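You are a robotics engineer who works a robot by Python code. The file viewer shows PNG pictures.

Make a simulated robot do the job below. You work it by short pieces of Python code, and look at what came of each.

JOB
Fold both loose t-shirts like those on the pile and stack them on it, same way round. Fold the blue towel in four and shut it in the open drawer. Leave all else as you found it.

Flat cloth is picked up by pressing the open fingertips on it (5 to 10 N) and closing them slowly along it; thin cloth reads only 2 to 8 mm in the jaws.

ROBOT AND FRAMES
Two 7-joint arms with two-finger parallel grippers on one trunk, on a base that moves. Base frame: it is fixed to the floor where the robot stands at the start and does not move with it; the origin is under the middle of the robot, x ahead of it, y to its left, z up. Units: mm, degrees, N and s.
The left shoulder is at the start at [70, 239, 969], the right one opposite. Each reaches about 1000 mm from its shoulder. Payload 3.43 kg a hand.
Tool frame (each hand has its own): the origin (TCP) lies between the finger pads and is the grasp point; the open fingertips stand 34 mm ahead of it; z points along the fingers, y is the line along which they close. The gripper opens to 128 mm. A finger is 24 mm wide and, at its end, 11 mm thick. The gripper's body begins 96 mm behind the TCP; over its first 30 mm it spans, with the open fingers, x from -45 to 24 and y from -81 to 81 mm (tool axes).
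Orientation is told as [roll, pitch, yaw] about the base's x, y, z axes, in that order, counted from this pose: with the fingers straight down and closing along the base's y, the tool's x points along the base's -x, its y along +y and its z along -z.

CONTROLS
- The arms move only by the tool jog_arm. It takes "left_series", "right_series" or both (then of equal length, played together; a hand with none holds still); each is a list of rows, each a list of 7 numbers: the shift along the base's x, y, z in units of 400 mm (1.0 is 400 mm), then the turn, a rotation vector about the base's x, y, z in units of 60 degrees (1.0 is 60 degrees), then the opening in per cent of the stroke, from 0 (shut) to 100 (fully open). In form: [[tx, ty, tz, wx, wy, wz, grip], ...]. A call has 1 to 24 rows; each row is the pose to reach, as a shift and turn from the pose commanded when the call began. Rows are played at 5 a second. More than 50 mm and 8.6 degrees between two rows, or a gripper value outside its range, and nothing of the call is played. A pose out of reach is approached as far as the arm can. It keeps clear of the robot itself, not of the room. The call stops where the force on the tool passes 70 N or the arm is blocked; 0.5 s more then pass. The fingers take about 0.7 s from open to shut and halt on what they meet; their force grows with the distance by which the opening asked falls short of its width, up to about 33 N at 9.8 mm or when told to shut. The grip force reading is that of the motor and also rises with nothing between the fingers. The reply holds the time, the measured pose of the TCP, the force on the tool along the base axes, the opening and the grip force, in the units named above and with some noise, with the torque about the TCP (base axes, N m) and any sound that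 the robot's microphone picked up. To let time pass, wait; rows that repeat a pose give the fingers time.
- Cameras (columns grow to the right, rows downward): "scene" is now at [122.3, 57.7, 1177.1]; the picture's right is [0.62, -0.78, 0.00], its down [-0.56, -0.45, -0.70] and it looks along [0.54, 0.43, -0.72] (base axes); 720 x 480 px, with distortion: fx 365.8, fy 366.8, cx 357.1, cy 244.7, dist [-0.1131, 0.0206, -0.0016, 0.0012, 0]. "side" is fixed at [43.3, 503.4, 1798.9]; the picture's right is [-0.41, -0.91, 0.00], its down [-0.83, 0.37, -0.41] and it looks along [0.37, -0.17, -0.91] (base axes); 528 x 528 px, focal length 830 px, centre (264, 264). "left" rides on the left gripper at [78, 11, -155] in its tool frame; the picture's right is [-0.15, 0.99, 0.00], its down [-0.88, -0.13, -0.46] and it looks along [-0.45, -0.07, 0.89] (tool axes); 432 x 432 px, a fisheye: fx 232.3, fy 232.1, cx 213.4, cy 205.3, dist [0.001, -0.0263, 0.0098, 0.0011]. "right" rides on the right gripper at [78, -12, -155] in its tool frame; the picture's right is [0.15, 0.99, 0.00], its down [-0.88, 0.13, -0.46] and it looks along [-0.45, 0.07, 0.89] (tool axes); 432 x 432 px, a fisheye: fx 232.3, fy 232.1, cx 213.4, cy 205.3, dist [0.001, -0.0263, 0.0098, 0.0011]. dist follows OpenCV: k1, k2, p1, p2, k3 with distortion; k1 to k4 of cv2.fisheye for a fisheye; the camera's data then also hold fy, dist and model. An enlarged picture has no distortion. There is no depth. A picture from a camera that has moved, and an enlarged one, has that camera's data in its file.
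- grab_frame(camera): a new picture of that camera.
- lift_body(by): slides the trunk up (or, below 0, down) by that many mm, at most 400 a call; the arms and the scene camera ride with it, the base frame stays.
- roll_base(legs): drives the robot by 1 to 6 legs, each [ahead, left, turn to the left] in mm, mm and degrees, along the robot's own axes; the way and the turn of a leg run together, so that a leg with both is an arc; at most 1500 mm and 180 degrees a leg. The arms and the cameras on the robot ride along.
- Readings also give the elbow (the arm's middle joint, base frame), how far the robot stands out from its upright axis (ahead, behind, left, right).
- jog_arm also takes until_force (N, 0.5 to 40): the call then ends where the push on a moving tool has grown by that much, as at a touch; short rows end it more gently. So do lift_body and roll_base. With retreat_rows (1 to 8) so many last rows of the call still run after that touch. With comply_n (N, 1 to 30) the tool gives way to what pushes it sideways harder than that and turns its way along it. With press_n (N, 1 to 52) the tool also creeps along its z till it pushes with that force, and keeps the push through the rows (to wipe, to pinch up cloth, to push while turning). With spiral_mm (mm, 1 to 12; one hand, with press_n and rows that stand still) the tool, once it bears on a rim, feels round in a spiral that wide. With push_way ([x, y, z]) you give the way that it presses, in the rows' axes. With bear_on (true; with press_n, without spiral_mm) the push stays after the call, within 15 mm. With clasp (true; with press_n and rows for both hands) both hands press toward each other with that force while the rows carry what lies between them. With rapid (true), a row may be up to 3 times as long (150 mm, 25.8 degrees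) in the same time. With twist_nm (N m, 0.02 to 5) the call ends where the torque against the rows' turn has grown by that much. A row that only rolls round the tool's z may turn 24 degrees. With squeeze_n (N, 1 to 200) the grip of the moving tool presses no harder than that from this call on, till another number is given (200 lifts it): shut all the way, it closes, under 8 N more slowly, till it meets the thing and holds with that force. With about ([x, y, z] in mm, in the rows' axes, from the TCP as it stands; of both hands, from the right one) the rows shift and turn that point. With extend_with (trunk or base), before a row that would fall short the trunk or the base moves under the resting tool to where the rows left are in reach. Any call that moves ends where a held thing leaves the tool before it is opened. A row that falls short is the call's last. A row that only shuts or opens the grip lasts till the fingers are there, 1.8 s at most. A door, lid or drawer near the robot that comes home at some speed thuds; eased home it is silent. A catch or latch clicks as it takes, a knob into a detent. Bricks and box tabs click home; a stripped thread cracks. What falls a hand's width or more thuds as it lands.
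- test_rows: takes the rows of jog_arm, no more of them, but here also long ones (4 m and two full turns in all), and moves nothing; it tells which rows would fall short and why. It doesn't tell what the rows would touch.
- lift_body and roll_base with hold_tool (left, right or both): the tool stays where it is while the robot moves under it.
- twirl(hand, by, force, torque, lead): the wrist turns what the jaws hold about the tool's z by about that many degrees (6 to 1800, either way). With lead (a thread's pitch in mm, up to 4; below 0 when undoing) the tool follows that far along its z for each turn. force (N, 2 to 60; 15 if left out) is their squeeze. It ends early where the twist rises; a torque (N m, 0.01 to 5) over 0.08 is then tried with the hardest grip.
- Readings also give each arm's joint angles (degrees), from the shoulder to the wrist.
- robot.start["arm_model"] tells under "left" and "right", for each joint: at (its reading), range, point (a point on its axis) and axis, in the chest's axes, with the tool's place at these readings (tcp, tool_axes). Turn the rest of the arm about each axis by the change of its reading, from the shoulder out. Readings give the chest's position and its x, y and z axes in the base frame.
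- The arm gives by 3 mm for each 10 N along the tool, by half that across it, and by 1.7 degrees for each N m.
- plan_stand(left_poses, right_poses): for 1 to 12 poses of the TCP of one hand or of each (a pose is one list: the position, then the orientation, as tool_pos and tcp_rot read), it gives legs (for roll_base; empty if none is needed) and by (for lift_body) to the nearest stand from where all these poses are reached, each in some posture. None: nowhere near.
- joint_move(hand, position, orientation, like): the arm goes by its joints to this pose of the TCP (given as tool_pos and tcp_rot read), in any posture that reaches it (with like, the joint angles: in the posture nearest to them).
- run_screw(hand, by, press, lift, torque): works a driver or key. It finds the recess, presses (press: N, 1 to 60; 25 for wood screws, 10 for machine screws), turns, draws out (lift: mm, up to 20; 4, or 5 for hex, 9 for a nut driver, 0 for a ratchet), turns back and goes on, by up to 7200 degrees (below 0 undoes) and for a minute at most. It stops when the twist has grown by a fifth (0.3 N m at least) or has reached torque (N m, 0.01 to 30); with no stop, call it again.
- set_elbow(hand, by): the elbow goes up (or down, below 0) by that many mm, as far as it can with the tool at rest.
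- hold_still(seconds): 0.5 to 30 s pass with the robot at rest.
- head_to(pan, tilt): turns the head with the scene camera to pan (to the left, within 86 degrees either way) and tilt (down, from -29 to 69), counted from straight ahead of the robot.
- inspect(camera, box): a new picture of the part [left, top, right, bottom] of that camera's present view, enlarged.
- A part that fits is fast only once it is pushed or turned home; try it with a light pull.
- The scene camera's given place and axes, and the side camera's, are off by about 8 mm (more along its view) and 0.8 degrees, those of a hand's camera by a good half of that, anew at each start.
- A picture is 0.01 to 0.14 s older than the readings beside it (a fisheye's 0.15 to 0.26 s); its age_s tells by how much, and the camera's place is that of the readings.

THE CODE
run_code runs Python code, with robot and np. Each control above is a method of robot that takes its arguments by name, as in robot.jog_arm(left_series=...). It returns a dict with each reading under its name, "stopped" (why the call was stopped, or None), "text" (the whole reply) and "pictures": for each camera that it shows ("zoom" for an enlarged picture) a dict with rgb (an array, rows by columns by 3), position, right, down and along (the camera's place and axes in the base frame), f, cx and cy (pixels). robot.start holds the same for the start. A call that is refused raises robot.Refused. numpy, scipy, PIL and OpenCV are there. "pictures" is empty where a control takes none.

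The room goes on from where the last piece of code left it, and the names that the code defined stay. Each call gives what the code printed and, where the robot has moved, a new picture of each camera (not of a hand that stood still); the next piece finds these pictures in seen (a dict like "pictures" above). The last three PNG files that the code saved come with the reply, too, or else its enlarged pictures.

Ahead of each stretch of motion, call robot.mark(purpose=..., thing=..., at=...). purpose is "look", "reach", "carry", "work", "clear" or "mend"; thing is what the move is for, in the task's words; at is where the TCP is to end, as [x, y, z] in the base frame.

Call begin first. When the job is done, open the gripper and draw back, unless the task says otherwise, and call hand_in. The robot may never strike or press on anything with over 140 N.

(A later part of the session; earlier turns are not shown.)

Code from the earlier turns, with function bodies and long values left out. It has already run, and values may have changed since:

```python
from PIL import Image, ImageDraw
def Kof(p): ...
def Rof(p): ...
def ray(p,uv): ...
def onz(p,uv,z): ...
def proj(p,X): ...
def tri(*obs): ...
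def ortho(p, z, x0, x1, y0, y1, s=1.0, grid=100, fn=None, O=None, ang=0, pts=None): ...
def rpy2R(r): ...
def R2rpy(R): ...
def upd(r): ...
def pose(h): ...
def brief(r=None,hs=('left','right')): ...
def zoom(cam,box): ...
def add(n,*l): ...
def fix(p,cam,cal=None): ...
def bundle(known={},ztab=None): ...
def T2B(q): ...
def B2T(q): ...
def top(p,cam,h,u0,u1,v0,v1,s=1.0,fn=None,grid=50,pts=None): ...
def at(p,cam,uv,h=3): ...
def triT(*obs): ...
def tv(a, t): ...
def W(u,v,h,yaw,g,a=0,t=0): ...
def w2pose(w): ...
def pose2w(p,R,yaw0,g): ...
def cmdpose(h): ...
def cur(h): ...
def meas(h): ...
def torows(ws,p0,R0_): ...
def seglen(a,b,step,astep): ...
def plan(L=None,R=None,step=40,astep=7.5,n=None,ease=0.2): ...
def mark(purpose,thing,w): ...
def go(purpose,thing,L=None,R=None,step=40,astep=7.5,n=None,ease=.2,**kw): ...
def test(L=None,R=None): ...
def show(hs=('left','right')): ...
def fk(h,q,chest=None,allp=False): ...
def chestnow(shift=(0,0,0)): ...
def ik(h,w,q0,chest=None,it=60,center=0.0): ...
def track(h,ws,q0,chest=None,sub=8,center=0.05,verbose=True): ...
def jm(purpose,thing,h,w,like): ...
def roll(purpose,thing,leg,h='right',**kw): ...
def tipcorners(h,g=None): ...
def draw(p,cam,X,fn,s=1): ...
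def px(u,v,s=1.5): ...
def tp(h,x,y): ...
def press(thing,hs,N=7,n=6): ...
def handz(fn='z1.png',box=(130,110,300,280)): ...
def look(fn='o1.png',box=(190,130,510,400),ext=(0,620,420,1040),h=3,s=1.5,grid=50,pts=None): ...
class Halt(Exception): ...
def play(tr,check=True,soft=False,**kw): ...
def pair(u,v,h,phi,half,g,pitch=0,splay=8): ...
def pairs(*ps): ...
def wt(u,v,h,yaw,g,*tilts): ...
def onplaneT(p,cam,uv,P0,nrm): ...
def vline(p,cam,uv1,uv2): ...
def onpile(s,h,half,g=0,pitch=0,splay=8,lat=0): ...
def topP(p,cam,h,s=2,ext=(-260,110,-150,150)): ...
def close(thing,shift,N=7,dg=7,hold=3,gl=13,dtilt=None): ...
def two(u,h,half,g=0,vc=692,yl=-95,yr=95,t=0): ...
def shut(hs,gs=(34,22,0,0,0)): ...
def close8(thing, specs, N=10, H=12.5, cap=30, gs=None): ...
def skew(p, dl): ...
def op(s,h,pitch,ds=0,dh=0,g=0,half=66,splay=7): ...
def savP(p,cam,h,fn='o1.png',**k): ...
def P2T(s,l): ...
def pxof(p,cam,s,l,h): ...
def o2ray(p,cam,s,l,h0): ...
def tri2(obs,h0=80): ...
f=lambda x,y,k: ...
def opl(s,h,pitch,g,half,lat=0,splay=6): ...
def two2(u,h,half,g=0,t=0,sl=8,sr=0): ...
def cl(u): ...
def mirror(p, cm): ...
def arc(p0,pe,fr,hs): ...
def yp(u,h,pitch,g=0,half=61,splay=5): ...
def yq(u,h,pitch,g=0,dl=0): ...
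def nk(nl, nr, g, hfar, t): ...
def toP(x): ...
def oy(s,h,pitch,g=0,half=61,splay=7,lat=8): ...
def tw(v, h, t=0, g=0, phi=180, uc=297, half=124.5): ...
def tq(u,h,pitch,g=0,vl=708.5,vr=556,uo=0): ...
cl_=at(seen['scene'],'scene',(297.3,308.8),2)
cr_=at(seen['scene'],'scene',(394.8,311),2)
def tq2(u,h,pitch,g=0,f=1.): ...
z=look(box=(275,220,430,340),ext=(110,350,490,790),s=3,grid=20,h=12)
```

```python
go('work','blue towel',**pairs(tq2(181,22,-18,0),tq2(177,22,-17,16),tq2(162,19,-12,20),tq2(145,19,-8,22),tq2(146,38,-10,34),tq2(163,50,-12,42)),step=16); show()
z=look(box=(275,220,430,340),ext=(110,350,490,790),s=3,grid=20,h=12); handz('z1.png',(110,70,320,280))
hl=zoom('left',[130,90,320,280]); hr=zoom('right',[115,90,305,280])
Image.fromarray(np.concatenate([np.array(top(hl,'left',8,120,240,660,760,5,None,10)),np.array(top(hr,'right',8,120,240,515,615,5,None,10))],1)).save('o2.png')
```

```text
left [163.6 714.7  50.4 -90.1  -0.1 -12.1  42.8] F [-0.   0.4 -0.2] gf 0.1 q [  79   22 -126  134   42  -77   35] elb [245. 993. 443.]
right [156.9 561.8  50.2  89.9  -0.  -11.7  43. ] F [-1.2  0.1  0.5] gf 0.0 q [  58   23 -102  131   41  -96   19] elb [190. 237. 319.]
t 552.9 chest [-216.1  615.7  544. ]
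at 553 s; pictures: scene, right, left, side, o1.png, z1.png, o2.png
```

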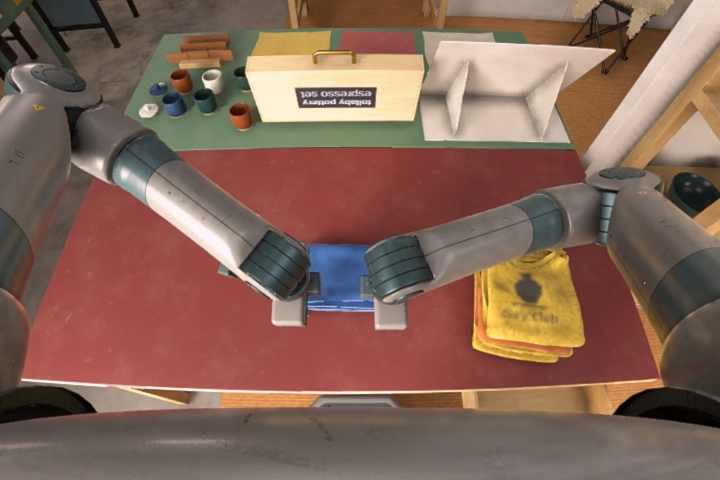

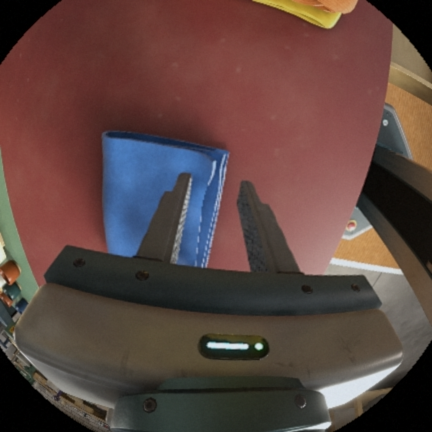

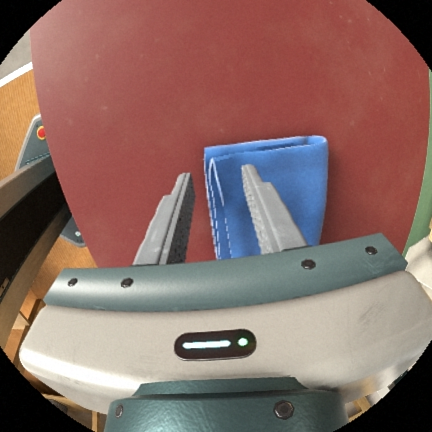

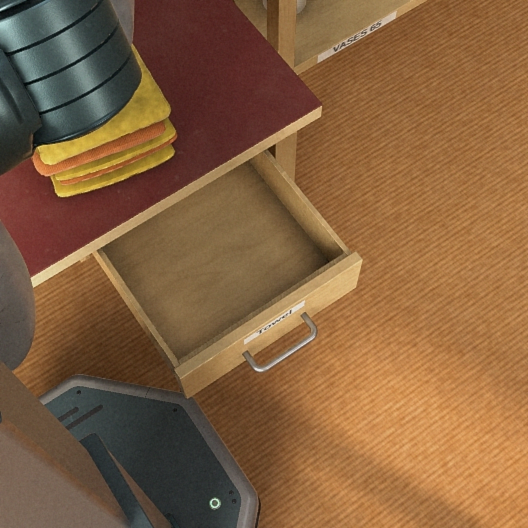

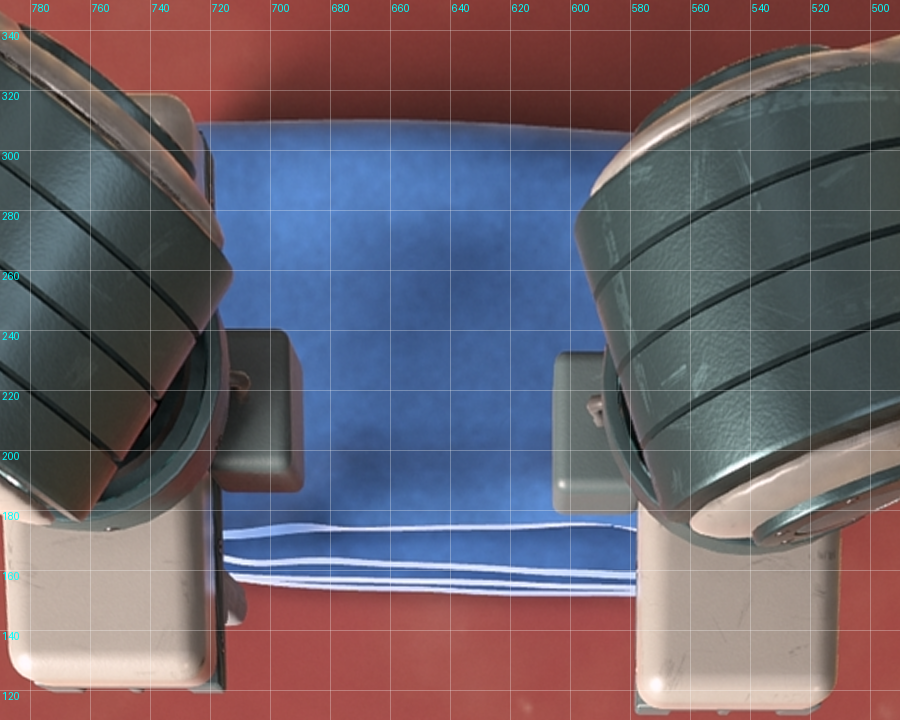

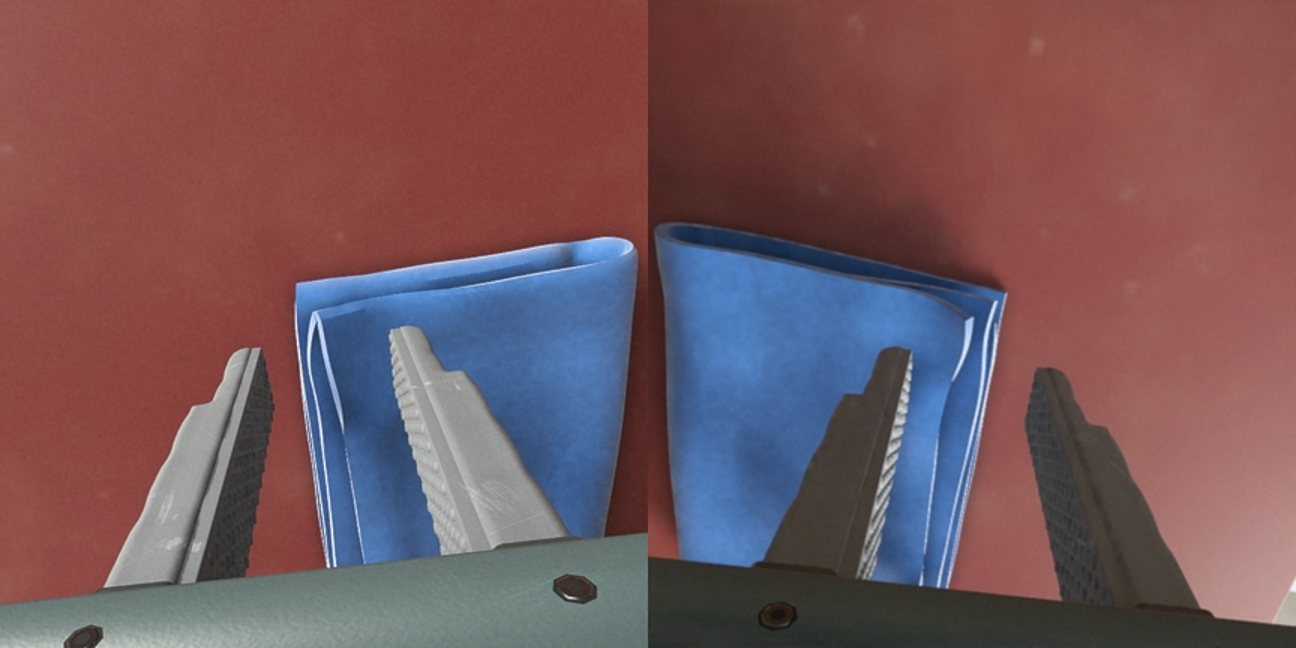

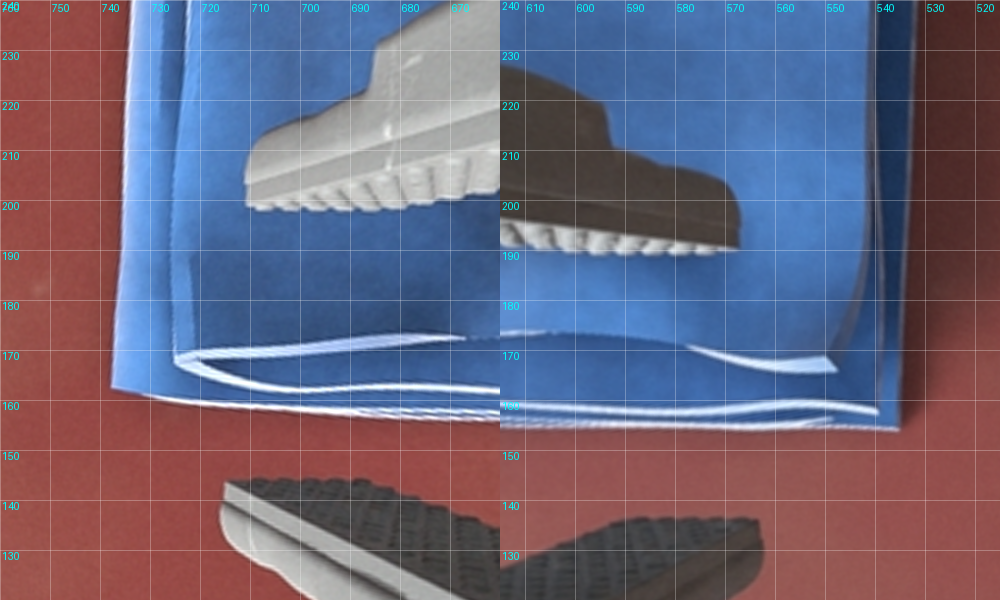

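```python
go('reach','blue towel',L=[wt(174,708,30,-90,42,(0,12)),wt(174,708,12,-90,42,(0,12))],R=[wt(170,566,30,90,42,(0,12)),wt(170,566,12,90,42,(0,12))],step=20)
press('blue towel',('left','right'),N=10,n=5); show()
handz('z1.png',(130,100,300,270))
```

```text
left [174.5 708.4   8.  -90.1  -0.1 -12.2  42.8] F [-2.1  1.   5.6] gf 0.0 q [  75   22 -127  127   39  -74   32] elb [239. 987. 415.]
right [169.8 566.2   8.2  90.   -0.1 -11.9  43. ] F [-2.6 -0.1  6.3] gf 0.1 q [  56   23 -104  124   38  -91   17] elb [182. 238. 308.]
t 555.4 chest [-217.3  615.8  544.8]
at 556 s; pictures: scene, right, left, side, z1.png
```

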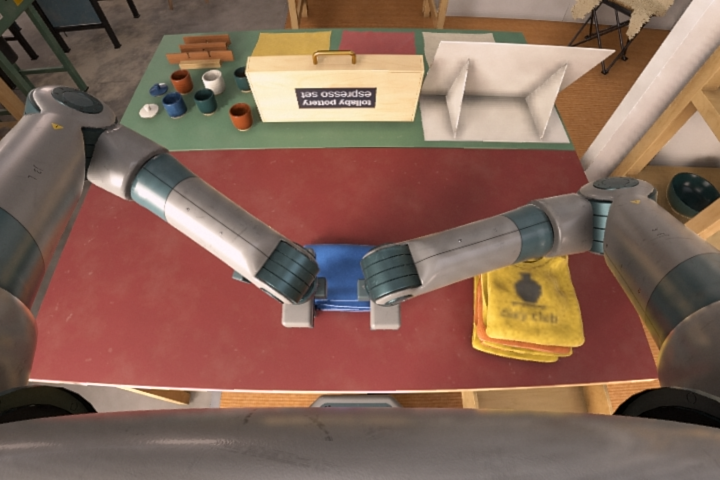

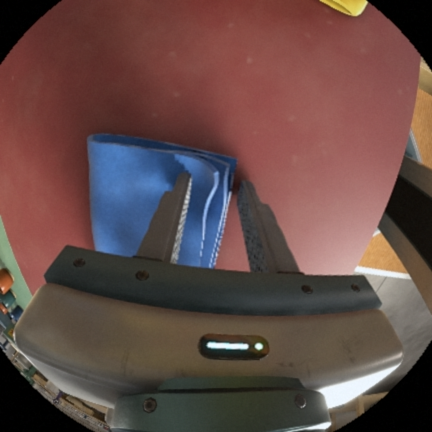

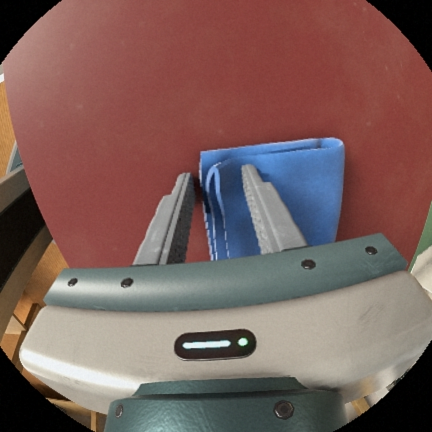

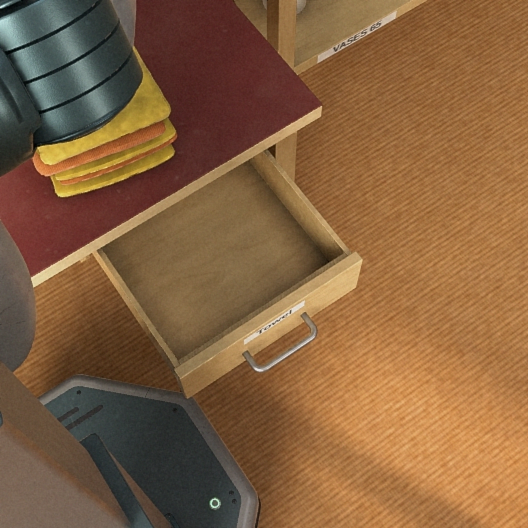

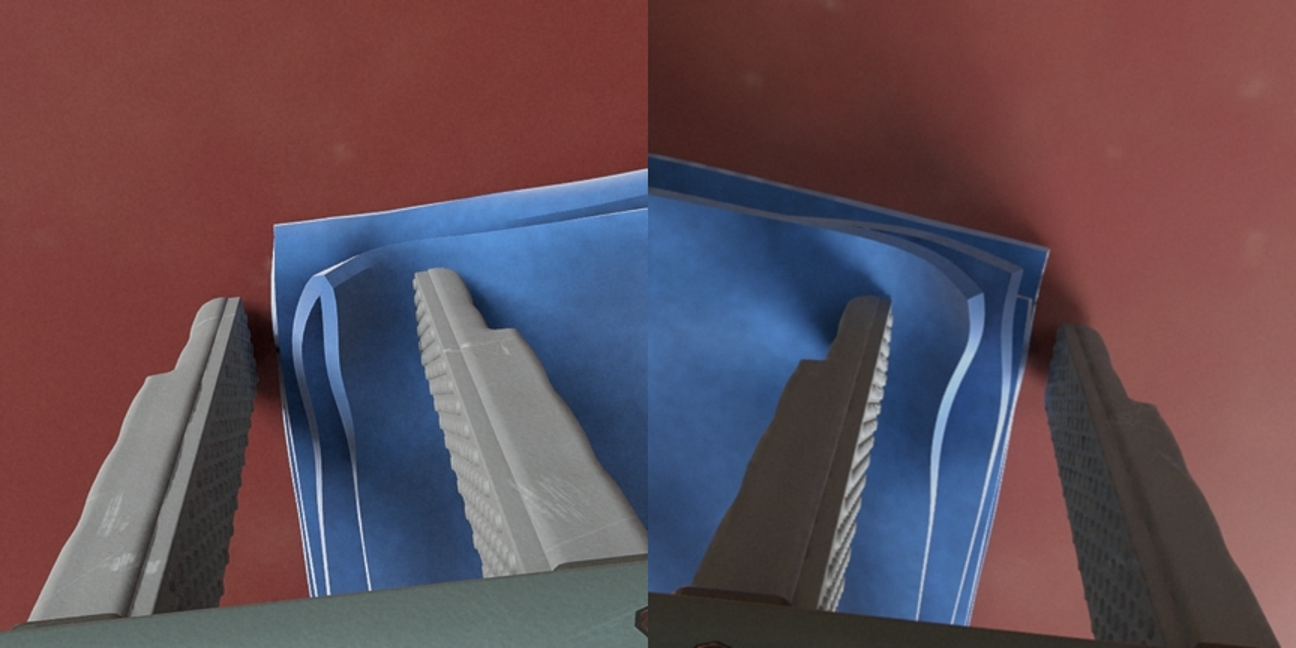

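```python
import inspect as _i
show()
```

```text
left [174.5 708.4   8.  -90.1  -0.1 -12.2  42.8] F [-2.1  1.   5.6] gf 0.0 q [  75   22 -127  127   39  -74   32] elb [239. 987. 415.]
right [169.8 566.2   8.2  90.   -0.1 -11.9  43. ] F [-2.6 -0.1  6.3] gf 0.1 q [  56   23 -104  124   38  -91   17] elb [182. 238. 308.]
t 555.4 chest [-217.3  615.8  544.8]
at 556 s; pictures: none, as the robot has not moved
```

```python
r=close8('blue towel',{'left':(1,0),'right':(1,0)},N=11,H=13,gs=[43,36,29,22,15,0,0])
show()
```

```text
left [190.7 707.1   9.1 -90.   -0.1 -29.9   9. ] F [-3.1 -0.   8.2] gf 28.8 q [  69   19 -131  130   18  -91   41] elb [228. 967. 370.]
right [184.9 567.2  10.5  90.2  -0.  -30.1   8.8] F [-4.3  2.   8.9] gf 27.1 q [  53   20 -112  127   14 -100   23] elb [169. 255. 282.]
t 557.5 chest [-218.3  615.7  544.7]
at 558 s; pictures: scene, right, left, side
```

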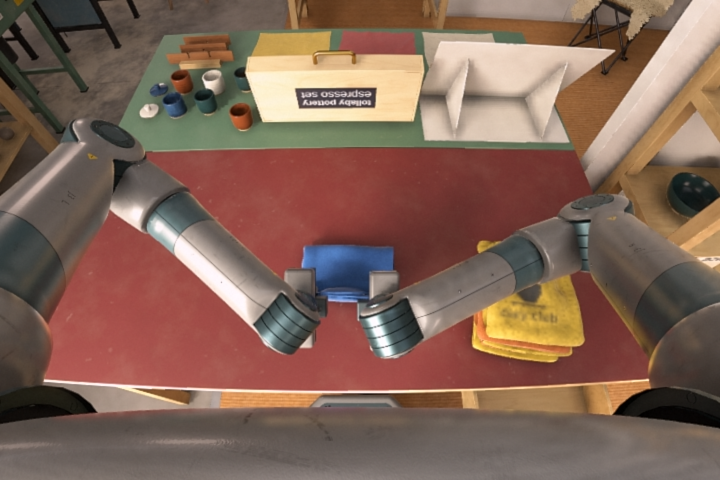

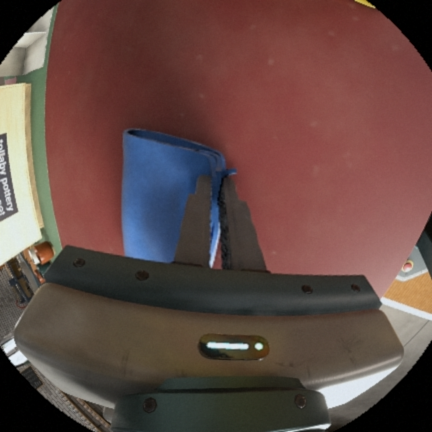

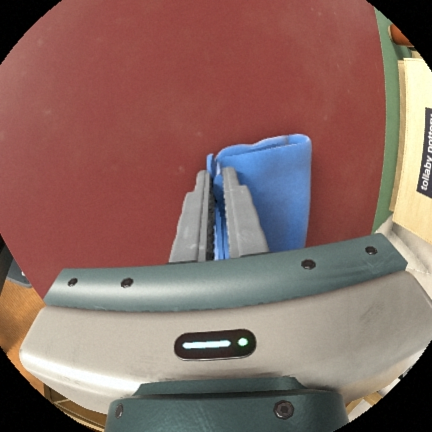

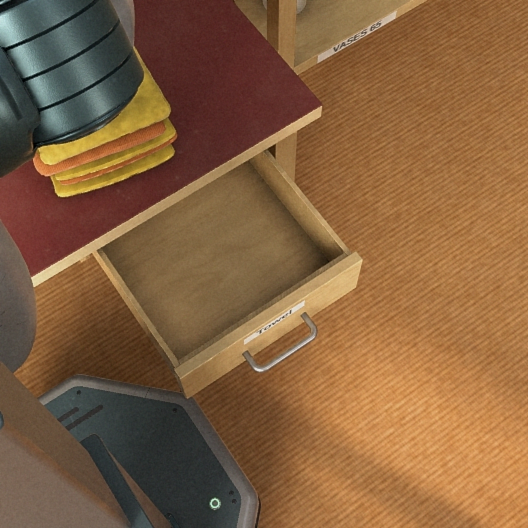

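```python
l=cur('left'); r_=cur('right')
L=[W(197,707,35,-90,0,0,24),W(208,707,70,-90,0,0,15)]
R=[W(193,567,35,90,0,0,24),W(206,567,70,90,0,0,15)]
go('carry','blue towel',L=L,R=R,step=20)
show(); handz('z1.png',(120,80,320,280))
```

```text
left [208.8 708.3  69.6 -90.2  -0.  -15.3   7.8] F [-0.1  0.7 -2. ] gf 25.4 q [  78   25 -119  131   44  -80   28] elb [ 239. 1008.  442.]
right [205.5 566.2  70.1  89.9  -0.  -14.8   7.5] F [-1.1  0.3  0.3] gf 23.9 q [ 61  23 -99 128  42 -95  16] elb [201. 236. 339.]
t 559.1 chest [-215.8  615.8  544.9]
at 559 s; pictures: scene, right, left, side, z1.png
```

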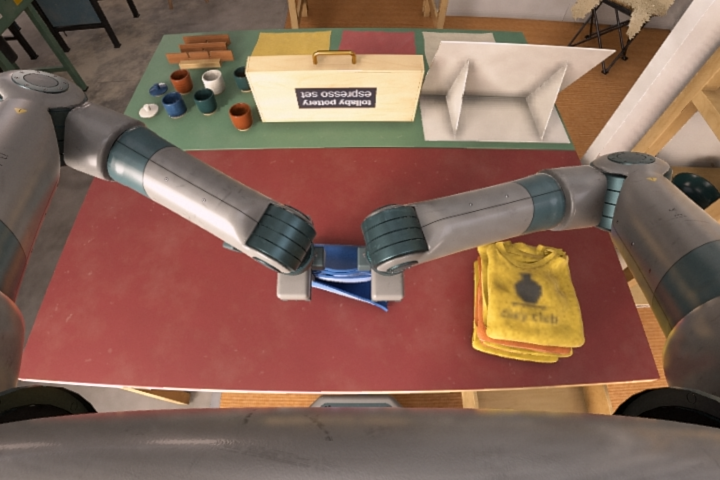

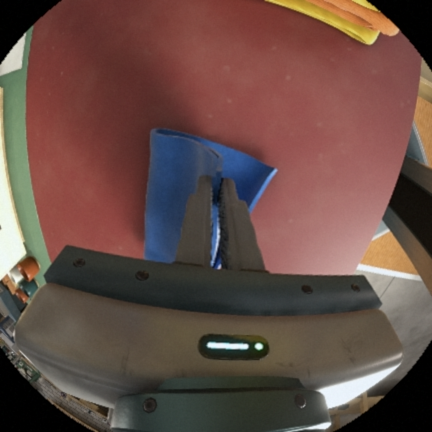

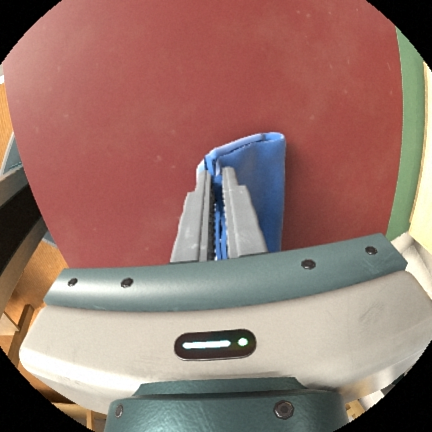

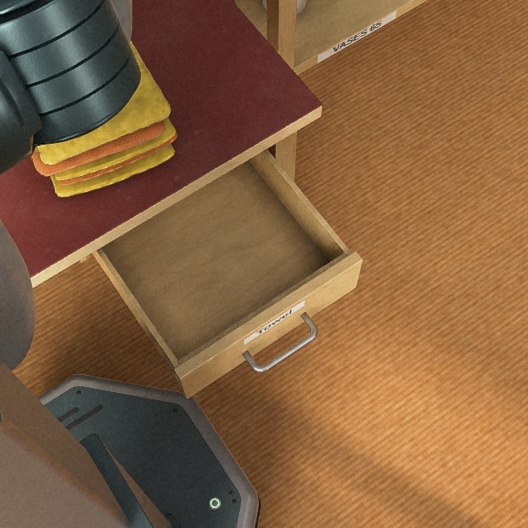

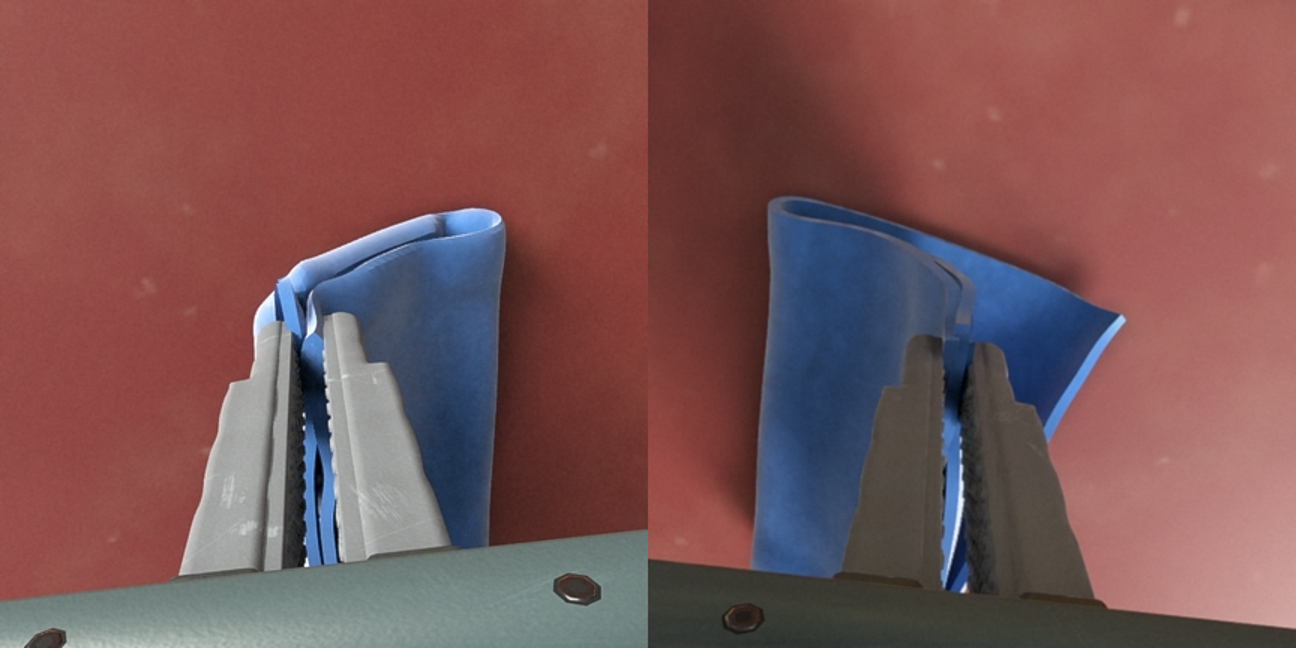

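```python
z=zoom('scene',(280,230,420,325)); Image.fromarray(z['rgb']).save('a.png')
zr=zoom('right',(140,110,300,270)); Image.fromarray(zr['rgb']).resize((900,900),Image.BICUBIC).save('b.png')
zl=zoom('left',(160,110,300,250)); Image.fromarray(zl['rgb']).resize((900,900),Image.BICUBIC).save('c.png')
print(z['rgb'].shape,zr['rgb'].shape)
```

```text
(482, 720, 3) (432, 432, 3)
at 559 s; pictures: a.png, b.png, c.png
```

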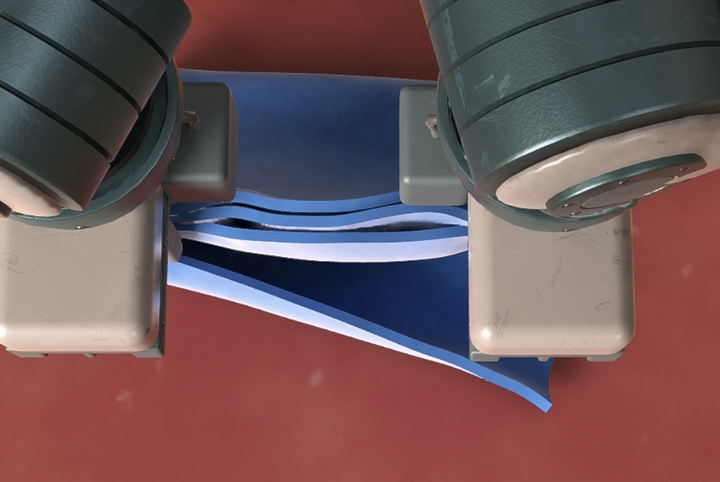

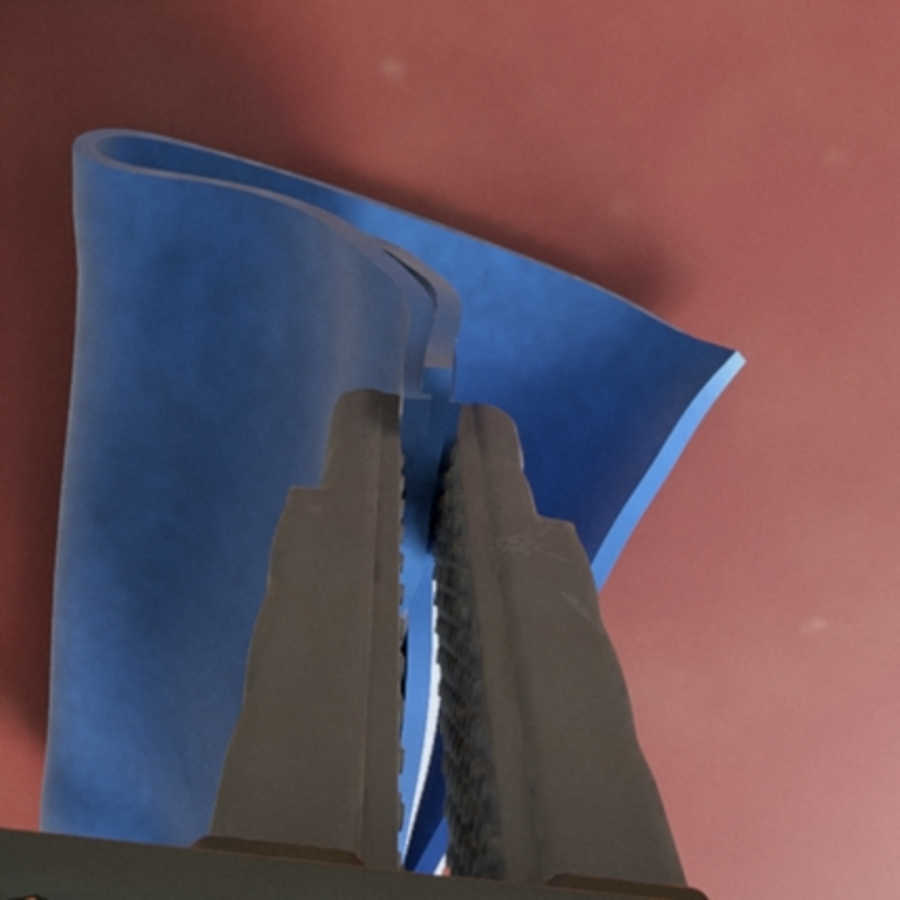

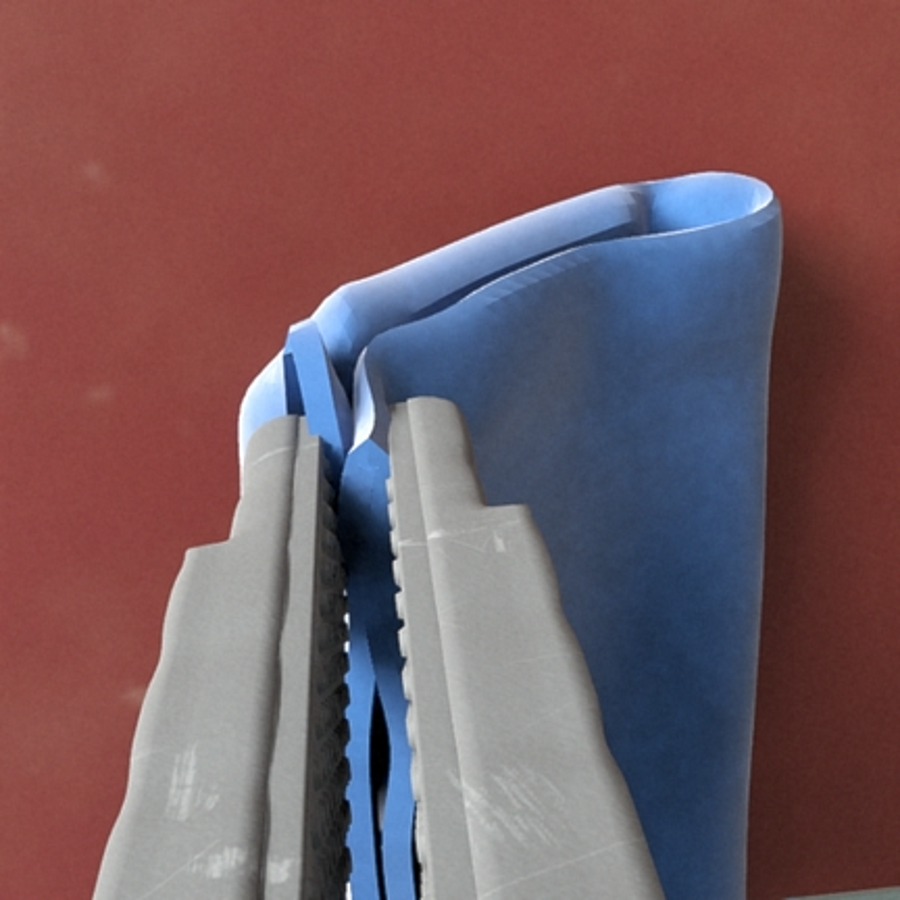

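```python
k=432/900
print('corner',triT((z,'scene',(549,408)),(zr,'right',(741*k,356*k))))
print('spine right end',at(zr,'right',(74*k,145*k),8), at(zr,'right',(74*k,145*k),14))
print('top corner',triT((zr,'right',(440*k,368*k)),(z,'scene',(549,240))))
for uv in [(168,260),(250,287),(350,326),(469,369),(520,392)]:
    print(uv,[at(z,'scene',uv,h).round(0) for h in (10,25,40,60)])
for uv in [(741,356),(700,400),(650,480),(597,580)]:
    print(uv,[at(zr,'right',(uv[0]*k,uv[1]*k),h).round(0) for h in (10,25,40,60)])
```

```text
corner (array([152.8, 551.5,  11.9]), [0.2, 0.2])
spine right end [305.2 536.8   8. ] [302.  535.7  14. ]
top corner (array([205.8, 552.5,  59.2]), [0.2, 0.2])
(168, 260) [array([219., 709.,  10.]), array([213., 707.,  25.]), array([206., 705.,  40.]), array([197., 703.,  60.])]
(250, 287) [array([207., 674.,  10.]), array([200., 673.,  25.]), array([194., 672.,  40.]), array([186., 670.,  60.])]
(350, 326) [array([189., 632.,  10.]), array([183., 632.,  25.]), array([177., 631.,  40.]), array([169., 631.,  60.])]
(469, 369) [array([170., 583.,  10.]), array([165., 584.,  25.]), array([159., 585.,  40.]), array([152., 585.,  60.])]
(520, 392) [array([160., 563.,  10.]), array([155., 564.,  25.]), array([149., 565.,  40.]), array([142., 566.,  60.])]
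(741, 356) [array([153., 552.,  10.]), array([154., 548.,  25.]), array([155., 544.,  40.]), array([156., 539.,  60.])]
(700, 400) [array([158., 563.,  10.]), array([159., 559.,  25.]), array([160., 554.,  40.]), array([161., 548.,  60.])]
(650, 480) [array([164., 583.,  10.]), array([165., 577.,  25.]), array([165., 572.,  40.]), array([166., 564.,  60.])]
(597, 580) [array([170., 610.,  10.]), array([170., 603.,  25.]), array([170., 595.,  40.]), array([170., 586.,  60.])]
at 559 s; pictures: none, as the robot has not moved
```

```python
def wn(ne,v,g,t,yaw=90):  # waypoint from the near finger's inner tip edge (u,h)
    c=np.array(ne,float)+max(g,8)/2*np.array([np.cos(np.radians(t)),np.sin(np.radians(t))])
    return W(c[0],v,c[1],yaw,g,0,t)
R=[wn((188,52),570,0,24), wn((178,42),573,8,28), wn((150,32),574,48,28), wn((146,18),574,60,29), wn((147,8.5),574,62,30)]
print(np.array(R).round(1))
go('mend','blue towel',R=R,step=14)
show(); 
z=zoom('scene',(280,230,420,325)); Image.fromarray(z['rgb']).save('a.png')
zr=zoom('right',(130,110,300,280)); Image.fromarray(zr['rgb']).resize((900,900),Image.BICUBIC).save('b.png')
```

```text
[[191.7 570.   53.6  90.    0.  -24.    0. ]
 [181.5 573.   43.9  90.    0.  -28.    8. ]
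 [171.2 574.   43.3  90.    0.  -28.   48. ]
 [172.2 574.   32.5  90.    0.  -29.   60. ]
 [173.8 574.   24.   90.    0.  -30.   62. ]]
left [208.1 708.6  69.1 -90.2  -0.  -14.9   7.8] F [ 0.1  0.6 -1.2] gf 25.1 q [  78   25 -119  131   44  -80   27] elb [ 238. 1009.  442.]
right [173.7 573.4  24.6  89.8  -0.1 -30.   60.5] F [-2.   0.8  1.6] gf 0.2 q [  53   19 -112  130   15 -103   25] elb [173. 266. 282.]
t 561.2 chest [-216.1  616.   544.7]
at 561 s; pictures: scene, right, side, a.png, b.png
```

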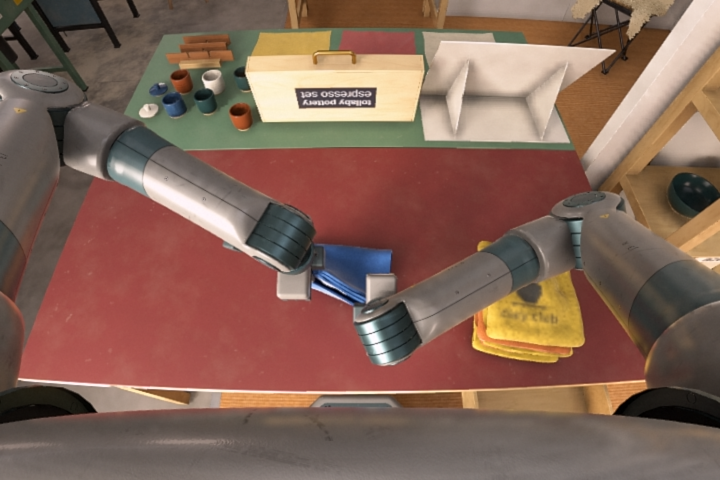

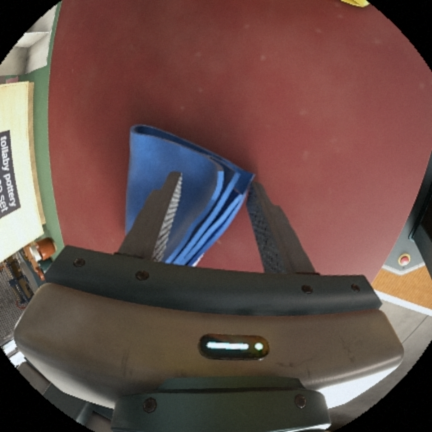

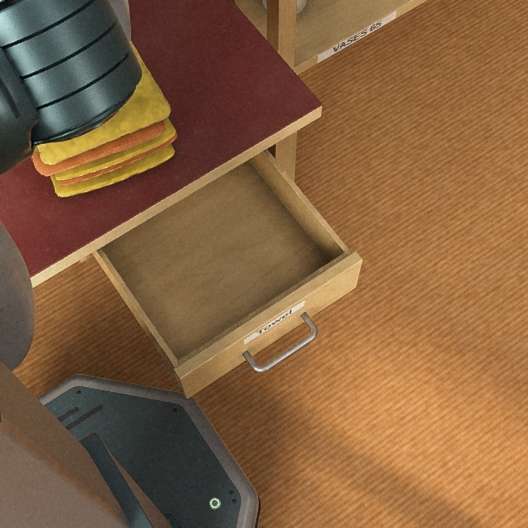

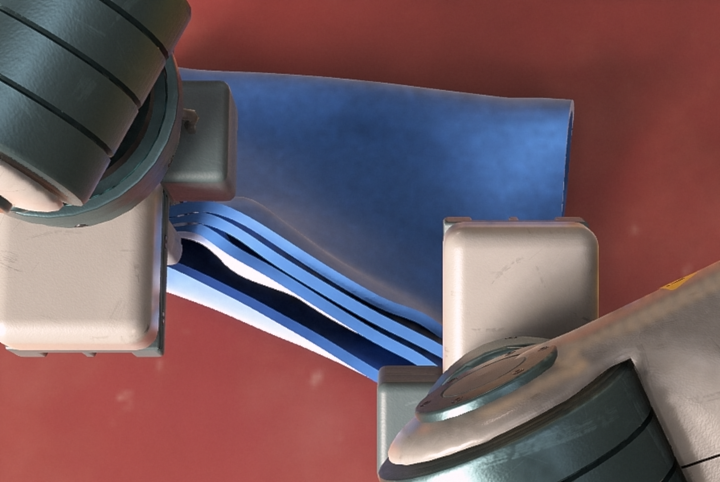

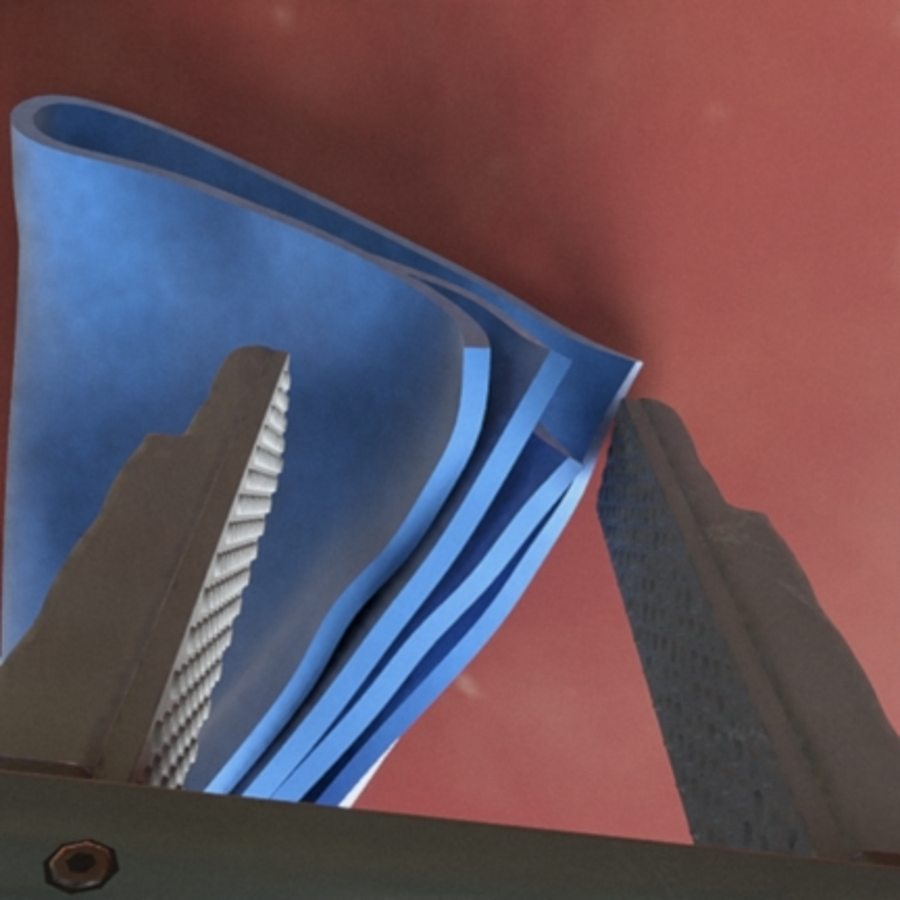

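```python
for nm,uv in [('bottom corner',(642,362)),('b edge',(590,475)),('b edge2',(500,625)),('b edge3',(395,740)),('L3 corner',(578,461)),('L2 corner',(562,355)),('L1 corner',(478,347)),('spine',(14,110)),('near tip',(622,398)),('near tip2',(598,500)),('far tip',(290,355))]:
    print(nm,[at(zr,'right',(uv[0]*k,uv[1]*k),h).round(0) for h in (2,8,14,20,30,40)])
for uv in [(168,292),(250,322),(320,355),(376,381),(440,372),(440,355),(440,335)]:
    print(uv,[at(z,'scene',uv,h).round(0) for h in (5,15,25,40)])
print(B2T(fix(zr,'right')['position']))
```

```text
bottom corner [array([147., 557.,   2.]), array([145., 555.,   8.]), array([143., 553.,  14.]), array([141., 551.,  20.]), array([139., 548.,  30.]), array([136., 545.,  40.])]
b edge [array([152., 582.,   2.]), array([150., 579.,   8.]), array([148., 577.,  14.]), array([146., 574.,  20.]), array([143., 570.,  30.]), array([140., 565.,  40.])]
b edge2 [array([164., 623.,   2.]), array([162., 619.,   8.]), array([159., 615.,  14.]), array([157., 611.,  20.]), array([153., 605.,  30.]), array([150., 598.,  40.])]
b edge3 [array([185., 665.,   2.]), array([182., 660.,   8.]), array([179., 655.,  14.]), array([176., 650.,  20.]), array([171., 641.,  30.]), array([166., 632.,  40.])]
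L3 corner [array([155., 580.,   2.]), array([153., 577.,   8.]), array([151., 575.,  14.]), array([149., 572.,  20.]), array([145., 568.,  30.]), array([142., 564.,  40.])]
L2 corner [array([162., 560.,   2.]), array([160., 558.,   8.]), array([158., 556.,  14.]), array([156., 554.,  20.]), array([152., 551.,  30.]), array([148., 548.,  40.])]
L1 corner [array([180., 564.,   2.]), array([178., 562.,   8.]), array([175., 559.,  14.]), array([172., 557.,  20.]), array([167., 554.,  30.]), array([163., 550.,  40.])]
spine [array([310., 542.,   2.]), array([303., 541.,   8.]), array([297., 539.,  14.]), array([290., 538.,  20.]), array([278., 535.,  30.]), array([267., 533.,  40.])]
near tip [array([149., 565.,   2.]), array([147., 563.,   8.]), array([145., 560.,  14.]), array([143., 558.,  20.]), array([140., 555.,  30.]), array([137., 551.,  40.])]
near tip2 [array([149., 587.,   2.]), array([147., 584.,   8.]), array([145., 581.,  14.]), array([143., 578.,  20.]), array([140., 573.,  30.]), array([137., 569.,  40.])]
far tip [array([225., 579.,   2.]), array([221., 576.,   8.]), array([217., 573.,  14.]), array([213., 571.,  20.]), array([206., 567.,  30.]), array([199., 562.,  40.])]
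(168, 292) [array([207., 709.,   5.]), array([202., 708.,  15.]), array([198., 707.,  25.]), array([192., 705.,  40.])]
(250, 322) [array([193., 674.,   5.]), array([189., 673.,  15.]), array([185., 673.,  25.]), array([179., 671.,  40.])]
(320, 355) [array([178., 645.,   5.]), array([174., 644.,  15.]), array([171., 644.,  25.]), array([165., 643.,  40.])]
(376, 381) [array([167., 621.,   5.]), array([163., 621.,  15.]), array([160., 621.,  25.]), array([154., 621.,  40.])]
(440, 372) [array([171., 595.,   5.]), array([167., 595.,  15.]), array([163., 596.,  25.]), array([158., 596.,  40.])]
(440, 355) [array([178., 595.,   5.]), array([174., 595.,  15.]), array([170., 595.,  25.]), array([165., 596.,  40.])]
(440, 335) [array([187., 595.,   5.]), array([183., 595.,  15.]), array([179., 595.,  25.]), array([173., 596.,  40.])]
[ 91.  496.1 195.4]
at 561 s; pictures: none, as the robot has not moved
```

```python
go('mend','blue towel',L=[W(228,708,106,-90,0,0,15)],R=[wn((148,8),586,62,30)],step=12)
show(); 
z=zoom('scene',(280,230,420,325)); Image.fromarray(z['rgb']).save('a.png')
zr=zoom('right',(130,110,300,280)); Image.fromarray(zr['rgb']).resize((900,900),Image.BICUBIC).save('b.png')
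```

```text
left [228.4 709.4 105.5 -90.2  -0.  -14.9   7.8] F [-0.2  0.5 -0.8] gf 25.1 q [  82   26 -116  132   50  -79   24] elb [ 243. 1017.  474.]
right [174.5 584.9  23.   89.9  -0.  -29.9  60.5] F [-1.5  0.7  1.8] gf 0.1 q [  53   17 -111  128   16 -104   25] elb [174. 277. 279.]
t 562.7 chest [-216.   616.   544.7]
at 563 s; pictures: scene, right, left, side, a.png, b.png
```

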